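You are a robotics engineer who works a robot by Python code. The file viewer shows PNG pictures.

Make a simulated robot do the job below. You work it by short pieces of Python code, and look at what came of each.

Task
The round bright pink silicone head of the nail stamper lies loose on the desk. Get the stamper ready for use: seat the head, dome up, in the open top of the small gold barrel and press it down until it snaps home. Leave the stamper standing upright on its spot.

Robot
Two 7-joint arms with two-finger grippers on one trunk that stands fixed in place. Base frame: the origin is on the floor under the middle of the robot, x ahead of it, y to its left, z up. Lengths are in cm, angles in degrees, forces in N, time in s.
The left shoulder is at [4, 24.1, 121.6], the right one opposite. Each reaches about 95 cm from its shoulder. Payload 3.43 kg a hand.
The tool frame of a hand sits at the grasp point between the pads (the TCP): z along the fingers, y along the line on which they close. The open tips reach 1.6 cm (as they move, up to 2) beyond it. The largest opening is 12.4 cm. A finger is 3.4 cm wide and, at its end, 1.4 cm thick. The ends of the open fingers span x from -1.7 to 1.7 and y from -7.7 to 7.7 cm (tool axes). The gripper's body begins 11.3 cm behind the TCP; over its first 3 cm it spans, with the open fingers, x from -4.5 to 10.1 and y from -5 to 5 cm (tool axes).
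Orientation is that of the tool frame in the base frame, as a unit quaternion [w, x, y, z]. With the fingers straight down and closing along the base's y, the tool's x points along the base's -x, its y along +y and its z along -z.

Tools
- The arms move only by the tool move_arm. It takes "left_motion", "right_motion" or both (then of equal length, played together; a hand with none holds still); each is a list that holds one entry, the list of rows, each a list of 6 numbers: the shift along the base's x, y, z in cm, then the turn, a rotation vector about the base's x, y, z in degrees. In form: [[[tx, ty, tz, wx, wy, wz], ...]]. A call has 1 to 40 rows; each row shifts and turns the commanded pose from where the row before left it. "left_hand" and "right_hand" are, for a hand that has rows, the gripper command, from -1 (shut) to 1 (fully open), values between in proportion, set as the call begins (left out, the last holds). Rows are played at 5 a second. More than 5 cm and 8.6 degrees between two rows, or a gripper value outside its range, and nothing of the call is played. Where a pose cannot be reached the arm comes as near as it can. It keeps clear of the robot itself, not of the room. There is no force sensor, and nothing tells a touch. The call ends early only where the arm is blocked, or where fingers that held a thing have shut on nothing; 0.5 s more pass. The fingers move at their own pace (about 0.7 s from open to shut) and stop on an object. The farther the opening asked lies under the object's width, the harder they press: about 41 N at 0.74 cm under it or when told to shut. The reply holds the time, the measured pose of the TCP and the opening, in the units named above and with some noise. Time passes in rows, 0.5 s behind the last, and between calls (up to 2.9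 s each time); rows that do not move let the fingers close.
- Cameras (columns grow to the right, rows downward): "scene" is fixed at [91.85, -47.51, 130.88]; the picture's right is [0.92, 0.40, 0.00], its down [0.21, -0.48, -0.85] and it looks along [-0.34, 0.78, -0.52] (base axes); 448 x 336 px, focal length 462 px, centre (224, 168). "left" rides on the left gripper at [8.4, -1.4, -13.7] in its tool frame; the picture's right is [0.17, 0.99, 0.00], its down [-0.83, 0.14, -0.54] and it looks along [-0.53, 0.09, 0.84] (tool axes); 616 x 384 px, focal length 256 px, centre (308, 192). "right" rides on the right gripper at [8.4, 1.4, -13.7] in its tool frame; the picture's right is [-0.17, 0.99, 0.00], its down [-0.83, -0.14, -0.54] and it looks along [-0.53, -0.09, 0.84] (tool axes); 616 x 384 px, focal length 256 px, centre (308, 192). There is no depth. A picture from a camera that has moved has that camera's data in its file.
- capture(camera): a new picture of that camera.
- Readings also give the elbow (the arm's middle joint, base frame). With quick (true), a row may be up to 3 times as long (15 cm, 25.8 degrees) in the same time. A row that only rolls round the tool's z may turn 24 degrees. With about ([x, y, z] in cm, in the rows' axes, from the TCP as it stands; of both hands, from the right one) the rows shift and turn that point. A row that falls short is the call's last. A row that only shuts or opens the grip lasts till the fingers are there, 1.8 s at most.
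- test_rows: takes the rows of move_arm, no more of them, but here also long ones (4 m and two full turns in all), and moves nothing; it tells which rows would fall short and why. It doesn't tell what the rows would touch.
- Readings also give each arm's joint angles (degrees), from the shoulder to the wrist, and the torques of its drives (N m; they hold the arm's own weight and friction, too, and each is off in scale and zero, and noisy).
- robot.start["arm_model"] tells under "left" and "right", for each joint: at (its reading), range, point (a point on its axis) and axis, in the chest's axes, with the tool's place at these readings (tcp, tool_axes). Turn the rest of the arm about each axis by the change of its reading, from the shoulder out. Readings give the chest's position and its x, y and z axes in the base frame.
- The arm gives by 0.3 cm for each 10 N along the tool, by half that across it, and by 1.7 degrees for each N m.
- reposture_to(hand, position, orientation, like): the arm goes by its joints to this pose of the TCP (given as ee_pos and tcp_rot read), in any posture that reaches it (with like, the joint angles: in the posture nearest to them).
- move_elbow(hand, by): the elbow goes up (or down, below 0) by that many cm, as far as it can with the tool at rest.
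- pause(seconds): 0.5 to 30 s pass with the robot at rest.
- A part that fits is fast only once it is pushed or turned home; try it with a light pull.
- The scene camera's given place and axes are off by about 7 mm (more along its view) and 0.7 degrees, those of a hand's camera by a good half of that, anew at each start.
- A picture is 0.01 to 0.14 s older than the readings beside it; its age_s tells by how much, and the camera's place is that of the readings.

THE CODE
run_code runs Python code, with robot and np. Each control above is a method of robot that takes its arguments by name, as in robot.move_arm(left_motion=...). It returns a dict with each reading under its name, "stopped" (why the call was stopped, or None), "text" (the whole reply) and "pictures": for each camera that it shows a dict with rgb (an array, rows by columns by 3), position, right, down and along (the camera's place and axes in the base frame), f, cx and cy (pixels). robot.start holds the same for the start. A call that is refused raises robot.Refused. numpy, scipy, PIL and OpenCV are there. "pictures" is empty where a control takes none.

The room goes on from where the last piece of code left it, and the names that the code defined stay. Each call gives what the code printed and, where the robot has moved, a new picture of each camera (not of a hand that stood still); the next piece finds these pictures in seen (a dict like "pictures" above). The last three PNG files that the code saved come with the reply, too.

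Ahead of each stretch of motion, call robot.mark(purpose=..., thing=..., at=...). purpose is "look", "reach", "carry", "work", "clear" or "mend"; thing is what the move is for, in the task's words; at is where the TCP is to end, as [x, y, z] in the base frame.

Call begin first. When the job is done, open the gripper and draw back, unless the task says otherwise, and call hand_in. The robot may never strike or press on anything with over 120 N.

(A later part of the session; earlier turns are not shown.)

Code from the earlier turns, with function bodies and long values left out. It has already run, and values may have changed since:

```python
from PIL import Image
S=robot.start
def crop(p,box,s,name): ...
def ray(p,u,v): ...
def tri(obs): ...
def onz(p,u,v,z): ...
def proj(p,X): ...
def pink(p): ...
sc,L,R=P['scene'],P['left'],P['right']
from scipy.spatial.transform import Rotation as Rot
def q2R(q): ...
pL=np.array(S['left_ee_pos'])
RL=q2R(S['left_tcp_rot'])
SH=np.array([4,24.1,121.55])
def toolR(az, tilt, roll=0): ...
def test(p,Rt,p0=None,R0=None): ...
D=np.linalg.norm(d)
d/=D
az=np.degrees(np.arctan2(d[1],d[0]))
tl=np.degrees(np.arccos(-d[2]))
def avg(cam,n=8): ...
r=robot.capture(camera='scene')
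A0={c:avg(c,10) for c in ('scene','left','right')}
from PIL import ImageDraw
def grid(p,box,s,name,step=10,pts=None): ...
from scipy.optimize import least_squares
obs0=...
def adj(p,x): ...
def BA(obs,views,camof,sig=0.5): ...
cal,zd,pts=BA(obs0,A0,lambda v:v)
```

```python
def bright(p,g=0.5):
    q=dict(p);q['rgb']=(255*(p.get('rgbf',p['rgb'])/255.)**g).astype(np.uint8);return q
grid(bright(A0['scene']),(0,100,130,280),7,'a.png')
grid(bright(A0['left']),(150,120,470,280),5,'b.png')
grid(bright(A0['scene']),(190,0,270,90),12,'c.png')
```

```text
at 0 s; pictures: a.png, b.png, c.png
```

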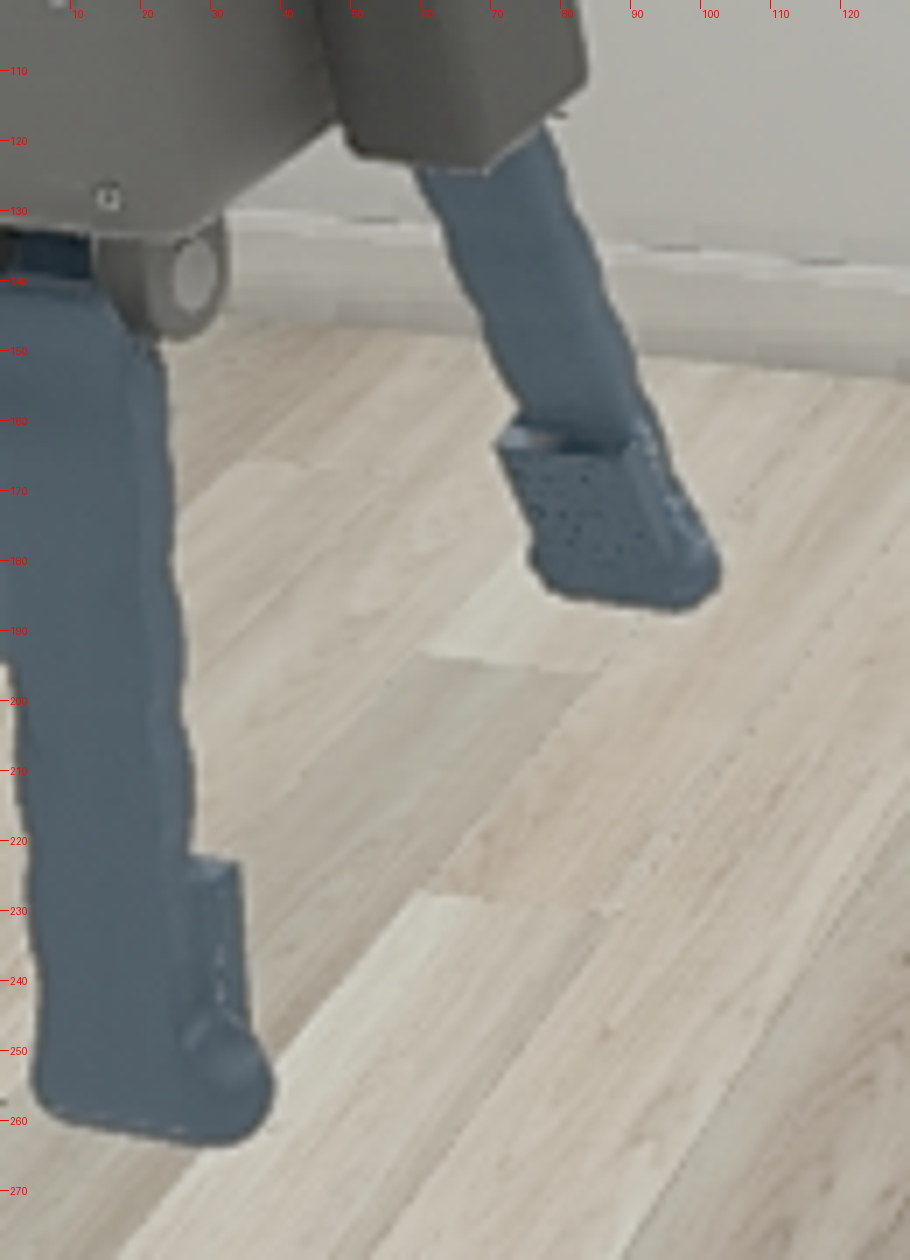

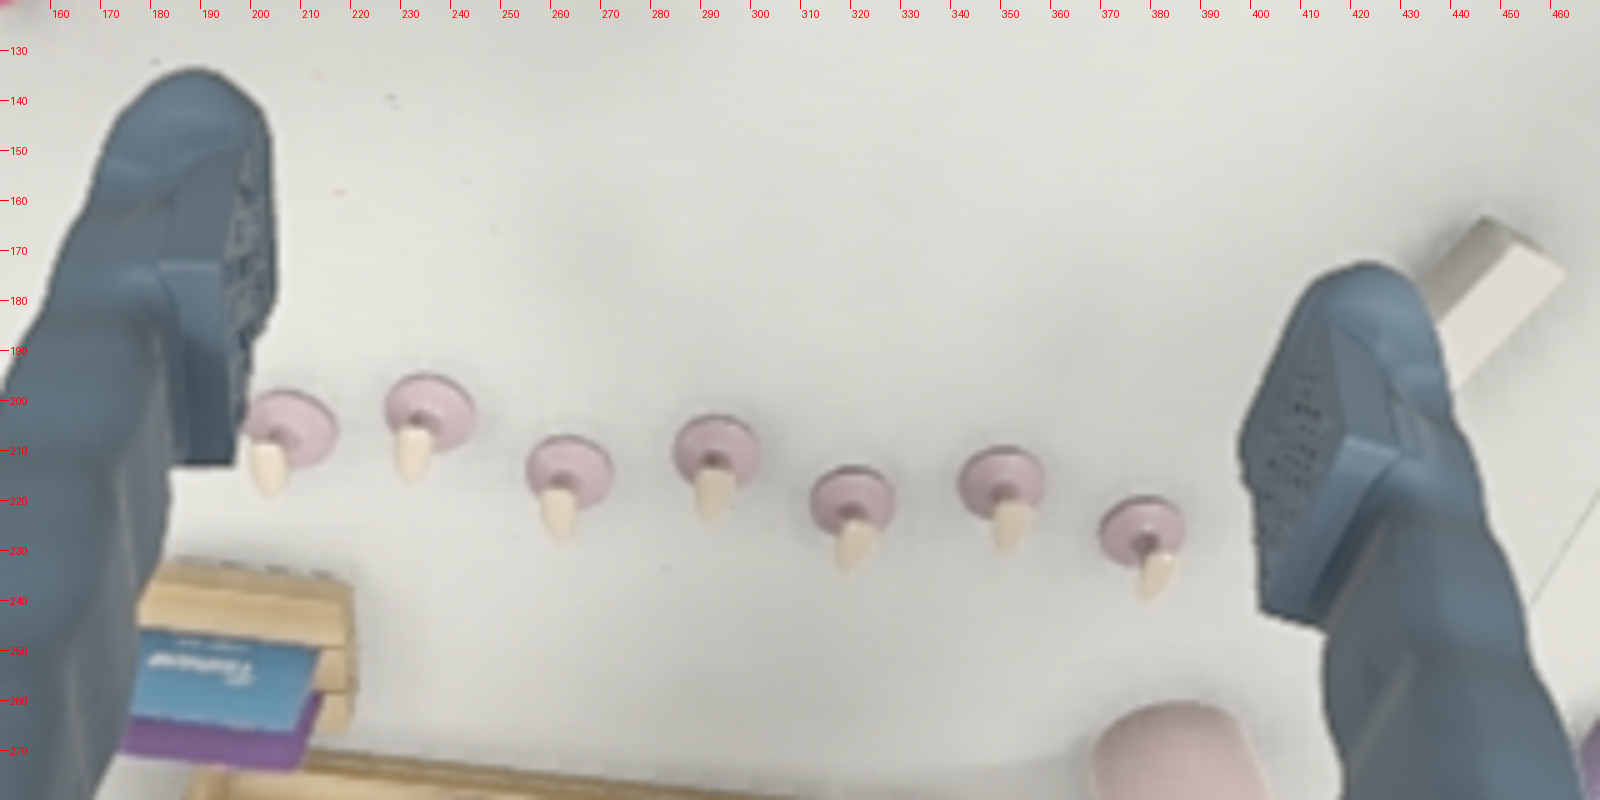

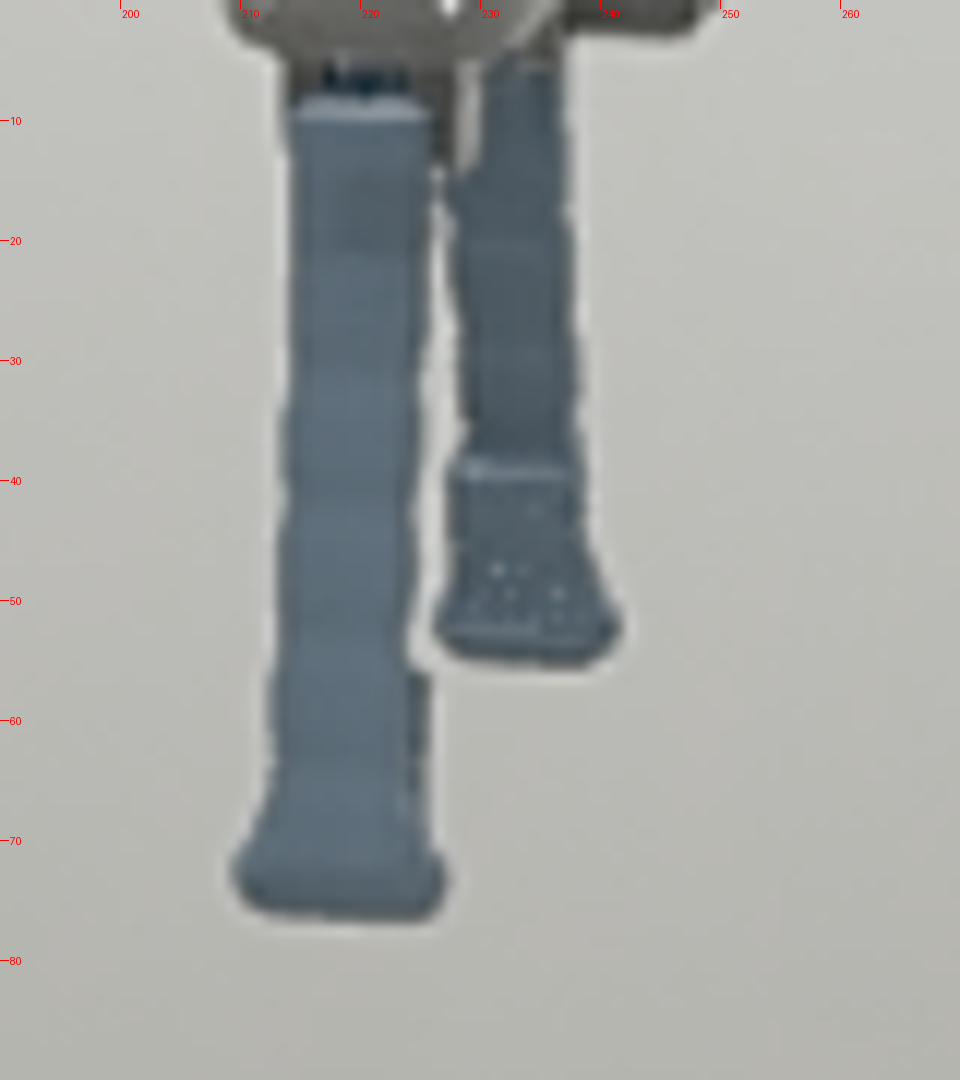

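```python
AM=S['arm_model']['left'];CH=np.array([0,0,121.6]);SH=np.array([4,24.12,121.6])
def fk(q,all=False):
    T=np.eye(4);ps=[]
    for i in range(7):
        a=np.array(AM['axis'][i]);a/=np.linalg.norm(a);p=np.array(AM['point'][i])
        ps.append(T[:3,:3]@p+T[:3,3]+CH)
        Rm=Rot.from_rotvec(a*np.radians(q[i]-AM['at'][i])).as_matrix()
        M=np.eye(4);M[:3,:3]=Rm;M[:3,3]=p-Rm@p;T=T@M
    p=T[:3,:3]@AM['tcp']+T[:3,3]+CH;Rm=Rot.from_matrix(T[:3,:3]@np.array(AM['tool_axes']).T)
    return (p,Rm,ps) if all else (p,Rm)
def ik(p,Rt,q0):
    def r(q):
        a,b=fk(q);return np.r_[a-p,(b*Rt.inv()).as_rotvec(degrees=True)*.3,(q-q0)*0.003]
    return least_squares(r,q0).x
def rows_of(poses,p0,R0):
    rows=[]
    for p,Rt in poses:
        rows.append([float(v) for v in np.r_[p-p0,(Rt*R0.inv()).as_rotvec(degrees=True)]]);p0,R0=p,Rt
    return rows
pre=np.array([61,16.4,84.])
for sgn in (1,-1):
    poses=[(pL+(pre-pL)*s,toolR(9.64+(-12-9.64)*s,62*s,sgn*180*s)) for s in np.linspace(0,1,27)[1:]]
    d=np.array([88,11.6,79.9])-SH;d/=np.linalg.norm(d);end=SH+94.5*d
    poses+=[(pre+(end-pre)*s,toolR(-12,62,180)) for s in (.2,.4,.6,.75,.85,.92,.96,.99,1)]
    print(sgn,robot.test_rows(left_motion=[rows_of(poses,pL,RL)])['text'])
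    q=np.array(AM['at'])
    for i,(p,Rt) in enumerate(poses):
        q=ik(p,Rt,q)
        if i%5==0 or i>29: print(i,q.round(0),fk(q,True)[2][3].round(0))
```

```text
1 every row is in reach
0 [  79.   56.  -68.   94.  128. -126.   82.] [ 26.  53. 118.]
5 [  66.   56.  -59.  105.  108. -116.   45.] [ 26.  53. 114.]
10 [  56.   54.  -56.  114.   86. -103.    7.] [ 24.  52. 110.]
15 [ 50.  53. -60. 118.  63. -88. -29.] [ 23.  52. 107.]
20 [ 48.  52. -70. 118.  37. -73. -59.] [ 23.  51. 106.]
25 [ 48.  48. -82. 112.   8. -62. -80.] [ 24.  49. 104.]
30 [ 63.  17. -89.  49.  11. -25. -95.] [ 36.  32. 105.]
31 [ 64.  12. -91.  39.  13. -19. -97.] [ 37.  29. 106.]
32 [ 65.   8. -94.  31.  14. -14. -99.] [ 37.  26. 106.]
33 [  66.    4.  -98.   22.   19.   -9. -101.] [ 37.  24. 106.]
34 [  66.    1. -104.   17.   24.   -5. -102.] [ 37.  22. 106.]
-1 left hand would fall short: row 26, 27, 28, 29, 30, 31, 32, 33, 34, 35 (row 26: the arm would meet the robot's body; short by 1.2 cm and 8.0 degrees; another posture of the arm reaches the last pose)
0 [  81.   57.  -71.   94.  127. -124.   95.] [ 26.  53. 119.]
5 [  75.   58.  -71.  105.  108. -108.  126.] [ 25.  54. 117.]
10 [ 68.  58. -71. 114.  86. -95. 160.] [ 25.  54. 114.]
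15 [ 57.  55. -69. 118.  63. -85. 195.] [ 24.  53. 110.]
20 [ 42.  50. -63. 118.  37. -75. 228.] [ 22.  50. 104.]
25 [ 26.  41. -53. 112.  11. -59. 255.] [18. 46. 96.]
30 [ 53.  15. -64.  49.  16. -27. 238.] [ 34.  31. 101.]
31 [ 56.  11. -66.  39.  17. -21. 235.] [ 35.  28. 102.]
32 [ 59.   7. -69.  31.  20. -16. 232.] [ 36.  26. 104.]
33 [ 61.   4. -74.  22.  27. -11. 228.] [ 37.  23. 105.]
34 [ 63.   1. -80.  17.  34.  -7. 224.] [ 37.  22. 105.]
at 0 s; pictures: scene
```

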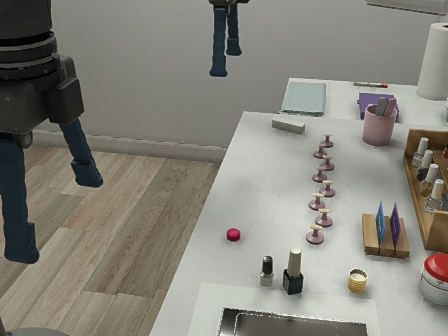

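```python
poses=[(pL+(pre-pL)*s,toolR(9.64+(-12-9.64)*s,62*s,180*s)) for s in np.linspace(0,1,27)[1:]]
rows=rows_of(poses,pL,RL);print(max(np.linalg.norm(r[3:]) for r in rows))
# camera in tool frame
camT=dict(position=RL.inv().apply(L['position']-pL),**{k:RL.inv().apply(L[k]) for k in('right','down','along')})
print(camT)
def camat(p,Rt):
    q=dict(L);q['position']=p+Rt.apply(camT['position'])
    for k in('right','down','along'): q[k]=Rt.apply(camT[k])
    return q
for i in range(8,26,1):
    c=camat(*poses[i]);print(i,proj(c,pts['rim']).round(0),proj(c,pts['head']).round(0),proj(c,pts['n1']).round(0))
cmd_p,cmd_R=pL.copy(),RL
log=[]
def go(poses,hand=None,**kw):
    global cmd_p,cmd_R,last
    rows=rows_of(poses,cmd_p,cmd_R)
    if hand is not None: kw['left_hand']=float(hand)
    last=robot.move_arm(left_motion=[rows],**kw);log.append(last)
    cmd_p,cmd_R=poses[-1]
    print('\n'.join(l for l in last['text'].split('\n') if not l.startswith(('right','chest'))))
    print('stopped',last['stopped'],'err',(np.array(last['left_ee_pos'])-cmd_p).round(2),(q2R(last['left_tcp_rot'])*cmd_R.inv()).as_rotvec(degrees=True).round(2))
    return last
def W(w): return 2*w/12.4-1
```

```text
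8.114644789298461
{'position': array([  8.2456414,  -1.3683194, -13.68     ]), 'right': array([0.16827048, 0.98580715, 0.0018    ]), 'down': array([-0.82856016,  0.14244191, -0.5414    ]), 'along': array([-0.53393822,  0.08953894,  0.8408    ])}
8 [335. 236.] [252. 182.] [338. 196.]
9 [352. 226.] [261. 184.] [350. 186.]
10 [368. 215.] [269. 184.] [360. 174.]
11 [381. 202.] [277. 184.] [368. 161.]
12 [393. 187.] [283. 184.] [374. 147.]
13 [403. 171.] [289. 183.] [377. 133.]
14 [410. 154.] [294. 181.] [378. 118.]
15 [414. 136.] [299. 180.] [376. 102.]
16 [416. 118.] [302. 178.] [371.  88.]
17 [414.  99.] [305. 177.] [363.  75.]
18 [409.  82.] [306. 175.] [352.  63.]
19 [402.  65.] [307. 175.] [339.  54.]
20 [391.  51.] [308. 174.] [324.  47.]
21 [377.  39.] [307. 174.] [307.  44.]
22 [362.  31.] [306. 175.] [290.  44.]
23 [345.  26.] [304. 176.] [272.  48.]
24 [328.  25.] [302. 178.] [256.  56.]
25 [311.  27.] [300. 181.] [241.  66.]
at 0 s; pictures: none, as the robot has not moved
```

```python
robot.mark(purpose='reach',thing='pink silicone head',at=[64.3,15.8,77.6])
r=go(poses[:15],hand=W(5.0))
A1={c:avg(c,8) for c in ('scene','left')}
grid(A1['left'],(230,60,480,260),6,'a.png')
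grid(bright(A1['scene']),(100,0,300,200),6,'b.png')
```

```text
time: 3.6
left_ee_pos: [58.81, 25.5, 91.46]
left_tcp_rot: [0.197, 0.763, 0.568, 0.237]
left_gripper_width: 5.0
left_joint angles: [49.6, 53.1, -57.4, 117.5, 67.7, -92.3, -22.3]
left_joint torques: [16.43, 5.38, 10.28, 2.35, -0.45, 0.04, 0.04]
left_elbow: [23.48, 51.79, 107.22]
left joints allow a turn about the tool's z of: [150.0, -240.0]
stopped None err [ 0.14  0.1  -0.04] [-0.15 -0.13 -0.03]
at 4 s; pictures: scene, left, a.png, b.png
```

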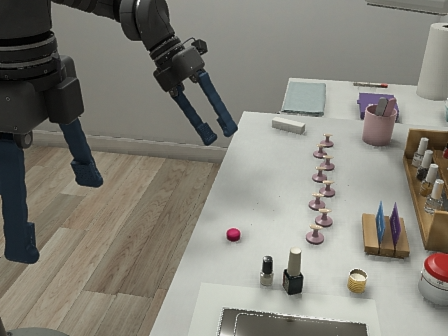

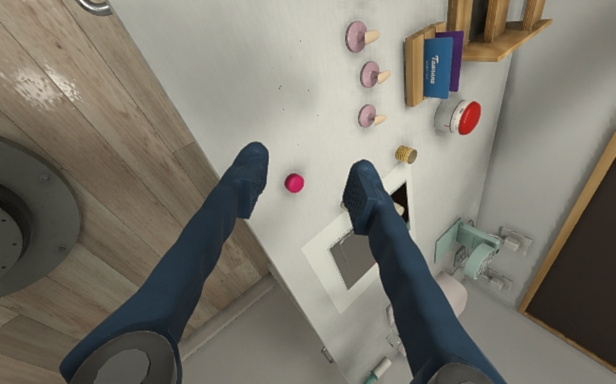

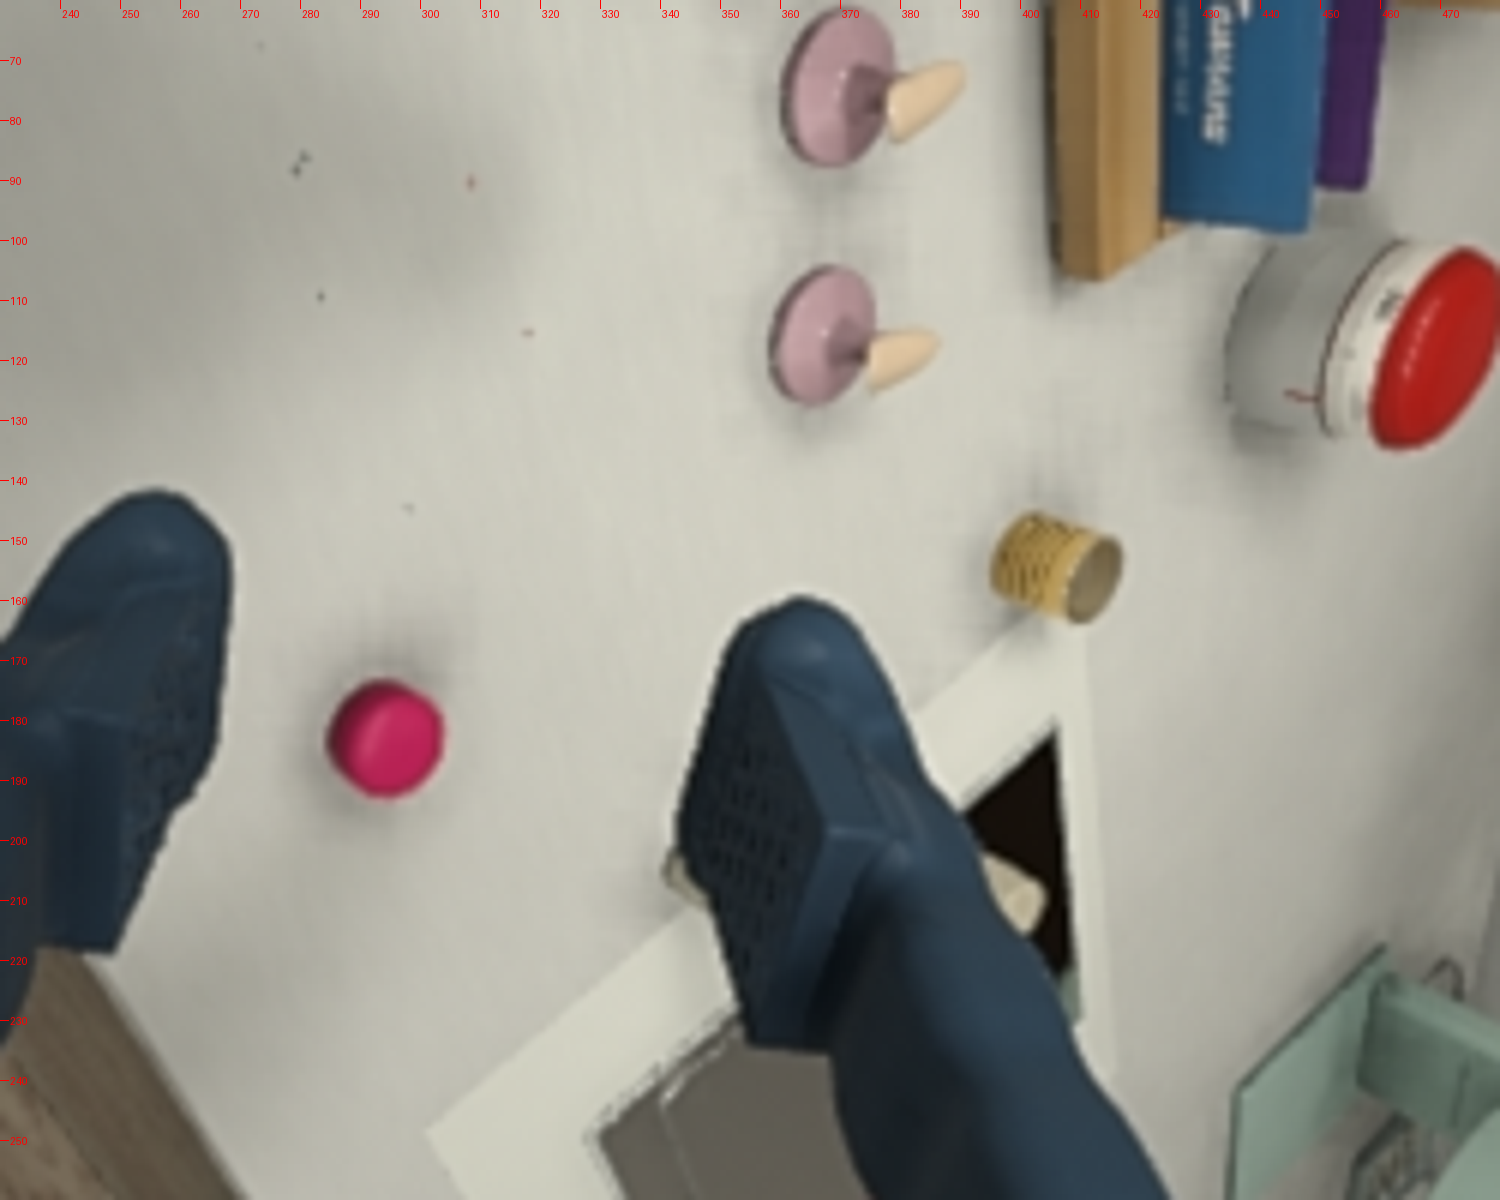

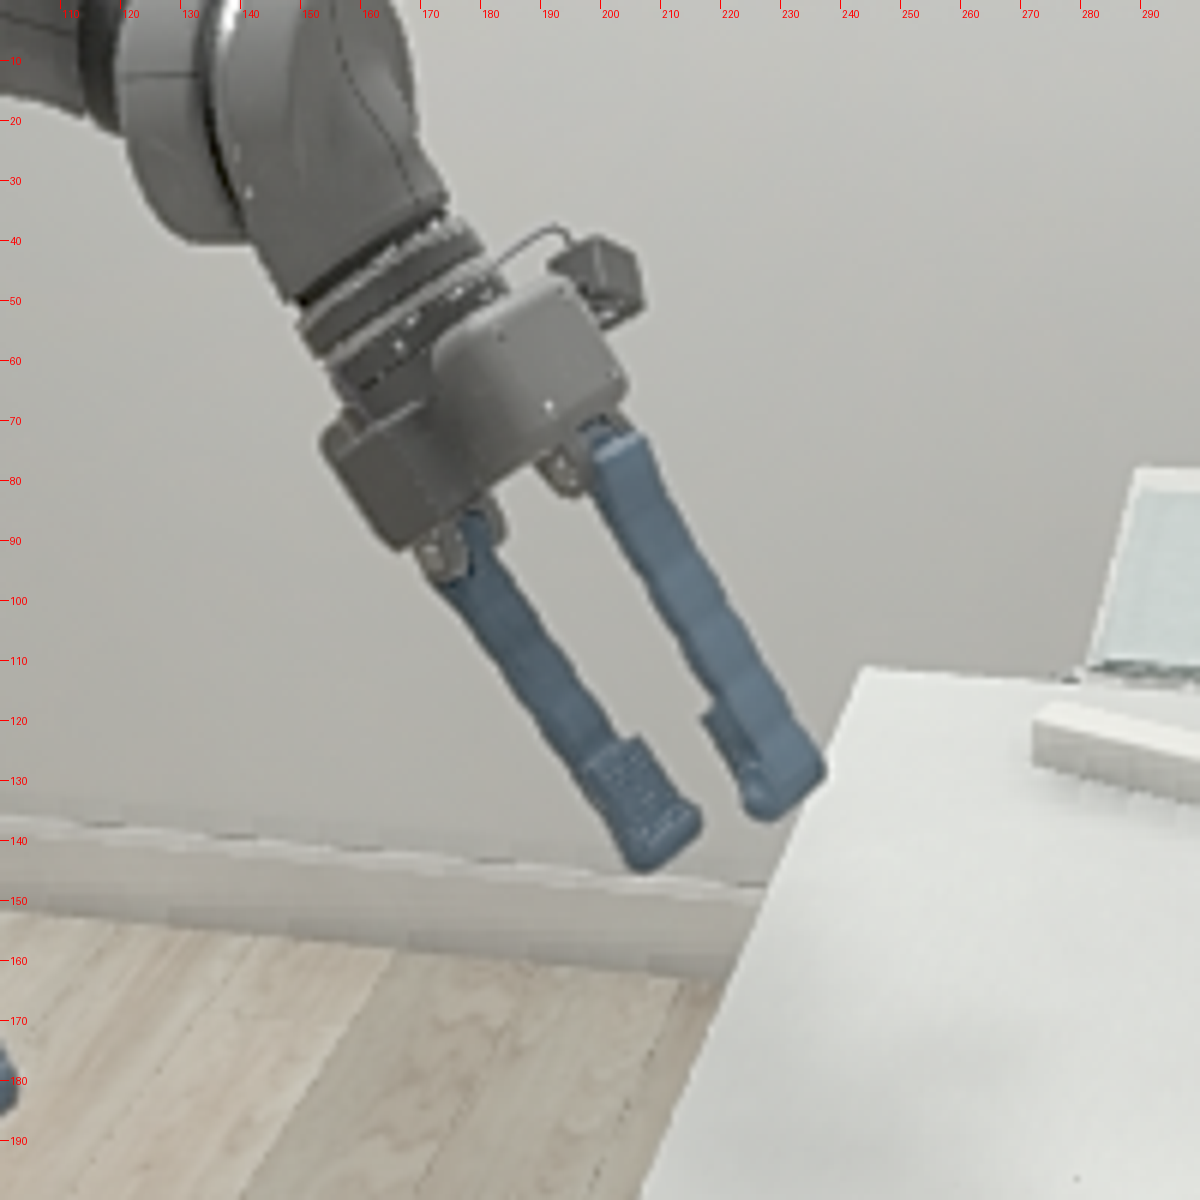

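```python
r=go(poses[15:])
A2={c:avg(c,8) for c in ('scene','left')}
grid(A2['left'],(130,0,480,240),5,'a.png')
grid(bright(A2['scene']),(60,80,280,260),6,'b.png')
```

```text
time: 6.4
left_ee_pos: [61.04, 16.2, 84.07]
left_tcp_rot: [0.054, 0.853, -0.091, 0.512]
left_gripper_width: 5.0
left_joint angles: [45.9, 47.5, -79.7, 111.8, 8.6, -61.4, -82.7]
left_joint torques: [16.48, 3.82, 9.39, 3.2, -0.73, -0.13, 0.02]
left_elbow: [23.91, 48.97, 103.19]
left joints allow a turn about the tool's z of: [140.0, -240.0]
stopped None err [ 0.04 -0.2   0.07] [ 0.07  0.05 -0.14]
at 6 s; pictures: scene, left, a.png, b.png
```

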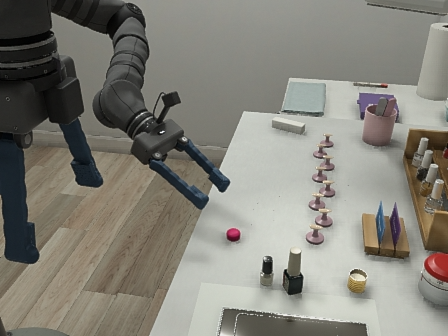

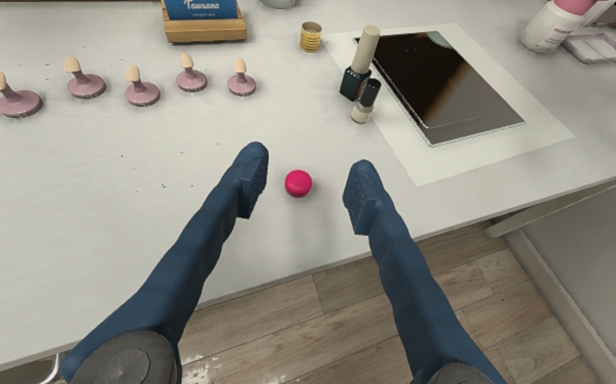

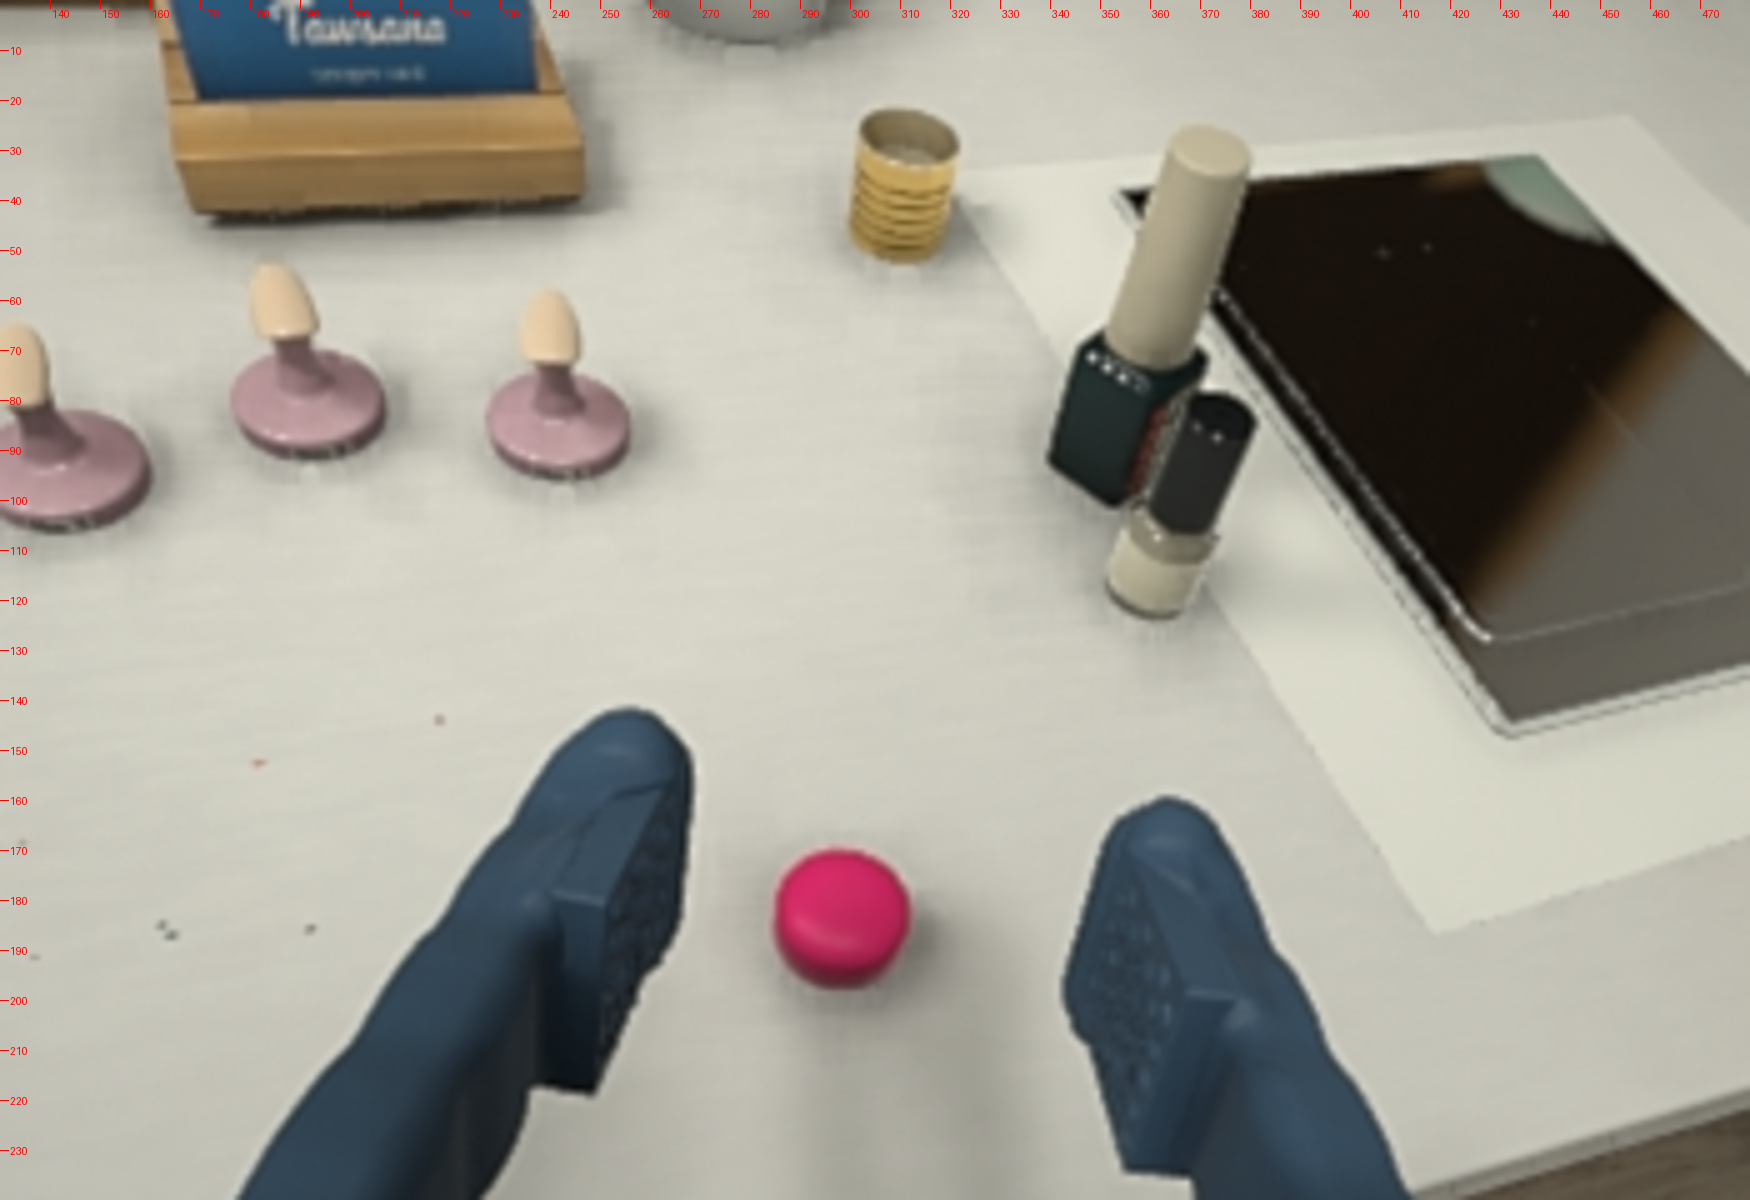

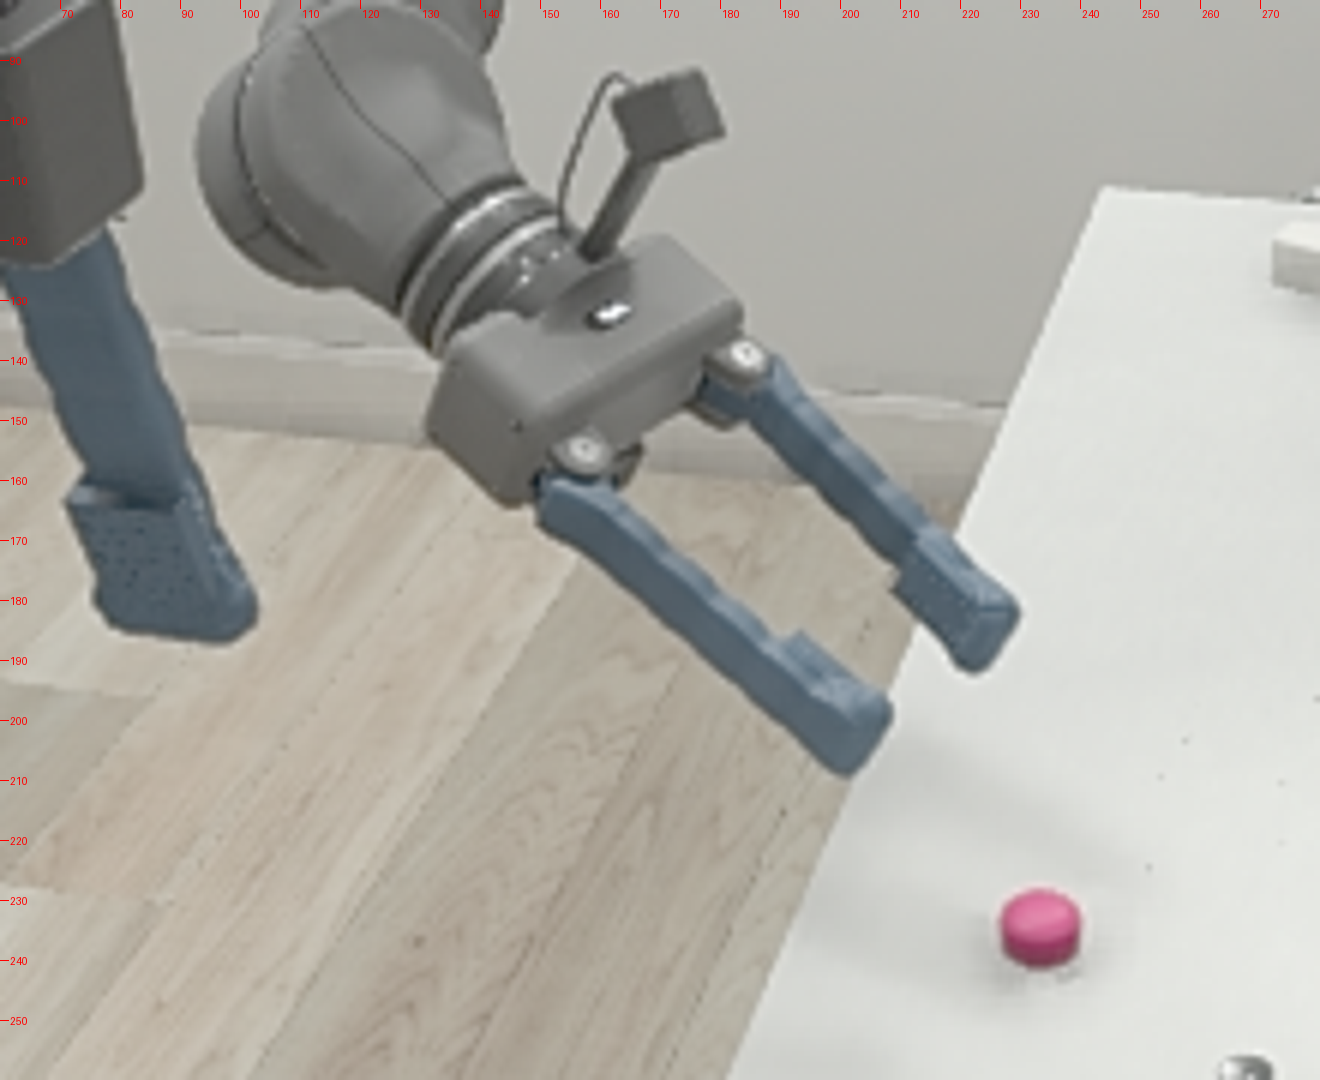

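```python
views=dict(scene=A0['scene'],left=A0['left'],right=A0['right'],left1=A1['left'],left2=A2['left'])
import copy
obs=copy.deepcopy(obs0)
def add(v,d):
    for n,uv in d.items(): obs.setdefault(n,{})[v]=uv
add('left1',dict(head=(294.3,183.0),dA=(298,144.7),dB=(279.3,88.3),dB2=(280.7,86.2),dC=(308.5,90.3),dD=(283.5,109.5),dE=(318,115.3),dpaper=(300.8,248.7),platef=(406.2,179.7),platen=(327.8,249.2),n1=(380.3,119.7),n2=(383.8,76.7),rim=(412.3,156.3)))
add('left2',dict(head=(298.4,183.8),dB=(164.2,187),dB2=(162.2,185.2),dC=(181.8,152.6),dD=(192,185.8),dE=(217.8,144),dpaper=(417.4,187),platef=(352.6,38.4),platen=(431.2,147.6),n1=(240.2,66),n2=(186.6,60.6),cap=(371.6,30.6),rim=(311.8,27.4),dpfr=(456,22.8)))
add('right',dict(dpfr=(304,277.7)))
add('left',dict(dB2=(229,141.2)))
def camof(v): return v.rstrip('0123456789')
def BA2(obs,views,sig=0.4,sp=0.08,sr=0.1,quiet=False):
    names=list(obs);cams=['scene','left','right'];vs=[v for v in views if v.startswith('left')]
    X0=np.array([tri([(views[c],*uv) for c,uv in obs[n].items()])[0] for n in names]);o=19+6*len(vs)
    def getc(x):
        cs={}
        for v in views:
            e=x[6*cams.index(camof(v)):][:6]
            if v in vs: e=e+x[19+6*vs.index(v):][:6]
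            cs[v]=adj(views[v],e)
        return cs
    def res(x):
        cs=getc(x);X=x[o:].reshape(-1,3);r=[]
        for i,n in enumerate(names):
            for c,uv in obs[n].items(): r+=list((proj(cs[c],X[i])-uv)/(sig*(2 if n[0] in 'np' else 1)))
            if n[0]=='d': r.append((X[i,2]-x[18])/0.03)
        r+=list(x[:6]/[.45,.45,.8,.45,.45,.45])+list(x[6:18]/.27)+list((x[19:o].reshape(-1,6)/([sp]*3+[sr]*3)).ravel())
        return np.array(r)
    s=least_squares(res,np.r_[np.zeros(18),75,np.zeros(o-19),X0.ravel()],loss='soft_l1',f_scale=2)
    C=np.linalg.inv(s.jac.T@s.jac);sd=np.sqrt(np.diag(C))
    print('cams',s.x[:18].reshape(3,6).round(2),sd[6:12].round(2),'desk',s.x[18].round(2),sd[18].round(2),'cost',s.cost);print(s.x[19:o].reshape(-1,6).round(2))
    out={}
    for i,n in enumerate(names):
        out[n]=s.x[o+3*i:o+3+3*i]
        if n in('head','rim','cap','n1'): print(n,out[n].round(2),sd[o+3*i:o+3+3*i].round(2),round(np.linalg.norm(out[n]-SH),2))
    return s.x[:18].reshape(3,6),s.x[18],out,getc(s.x)
cal,zd,pts,CS=BA2(obs,views)
for r_ in [S]+log:
    p,Rm=fk(r_['left_joint angles']);Rr=q2R(r_['left_tcp_rot']);c=r_['pictures'].get('left')
    print(p.round(2),r_['left_ee_pos'],(Rm*Rr.inv()).as_rotvec(degrees=True).round(2), None if c is None else Rr.inv().apply(c['position']-r_['left_ee_pos']).round(2))
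print(A1['left']['position'],A2['left']['position'],seen['left']['position'])
print(robot.capture(camera='left').keys())
```

```text
cams [[-0.32 -0.11  0.02  0.55  0.08  0.51]
 [ 0.19  0.04  0.93  0.41 -0.41 -0.41]
 [ 0.12  0.06 -0.51 -0.12  0.18  0.2 ]] [0.09 0.09 0.22 0.12 0.12 0.17] desk 75.25 0.21 cost 21.77930052811488
[[-0.   -0.02 -0.01  0.07  0.   -0.01]
 [ 0.04  0.    0.   -0.02  0.01  0.  ]
 [-0.02  0.02  0.05 -0.   -0.06 -0.03]]
head [66.14 15.43 75.87] [0.13 0.09 0.21] 77.64
n1 [80.35 20.75 78.09] [0.19 0.11 0.22] 87.94
cap [79.91  7.12 83.22] [0.18 0.13 0.19] 86.74
rim [89.47 11.4  77.92] [0.21 0.12 0.21] 96.82
[ 55.6   37.7  101.78] [55.5, 37.68, 101.73] [-0.01 -0.15  0.12] [  8.25  -1.37 -13.68]
[58.68 25.4  91.47] [58.81, 25.5, 91.46] [0.14 0.14 0.03] None
[61.01 16.23 84.03] [61.04, 16.2, 84.07] [-0.05  0.1  -0.01] None
[ 51.47  34.22 102.97] [53.28 19.4  97.95] [53.28 19.4  97.95]
dict_keys(['stopped', 'text', 'taken', 'pictures'])
at 6 s; pictures: none, as the robot has not moved
```

```python
def camM(p): return np.array([p['right'],p['down'],p['along']]).T
for r_,c,cp in zip([S]+log,[A0['left'],A1['left'],A2['left']],[(pL,RL),poses[14],poses[-1]]):
    p,Rm=fk(r_['left_joint angles'])
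    print(Rm.inv().apply(c['position']-p).round(2),Rm.inv().apply(c['along']).round(4),Rm.inv().apply(c['right']).round(4), '|',cp[1].inv().apply(c['position']-cp[0]).round(2))
grid(bright(A2['left'],.6),(215,130,405,250),8,'a.png')
grid(bright(A0['right'],.6),(160,125,460,260),5,'b.png')
grid(bright(A2['scene'],.6),(180,160,250,250),12,'c.png')
```

```text
[  8.32  -1.37 -13.65] [-0.532   0.0889  0.8421] [1.661e-01 9.862e-01 8.000e-04] | [  8.25  -1.37 -13.68]
[  8.33  -1.52 -13.8 ] [-0.5307  0.0903  0.8427] [ 0.1653  0.9862 -0.0016] | [  8.33  -1.53 -13.77]
[  8.39  -1.47 -13.82] [-0.5319  0.088   0.8422] [0.165  0.9863 0.0012] | [  8.48  -1.33 -13.77]
at 6 s; pictures: a.png, b.png, c.png
```

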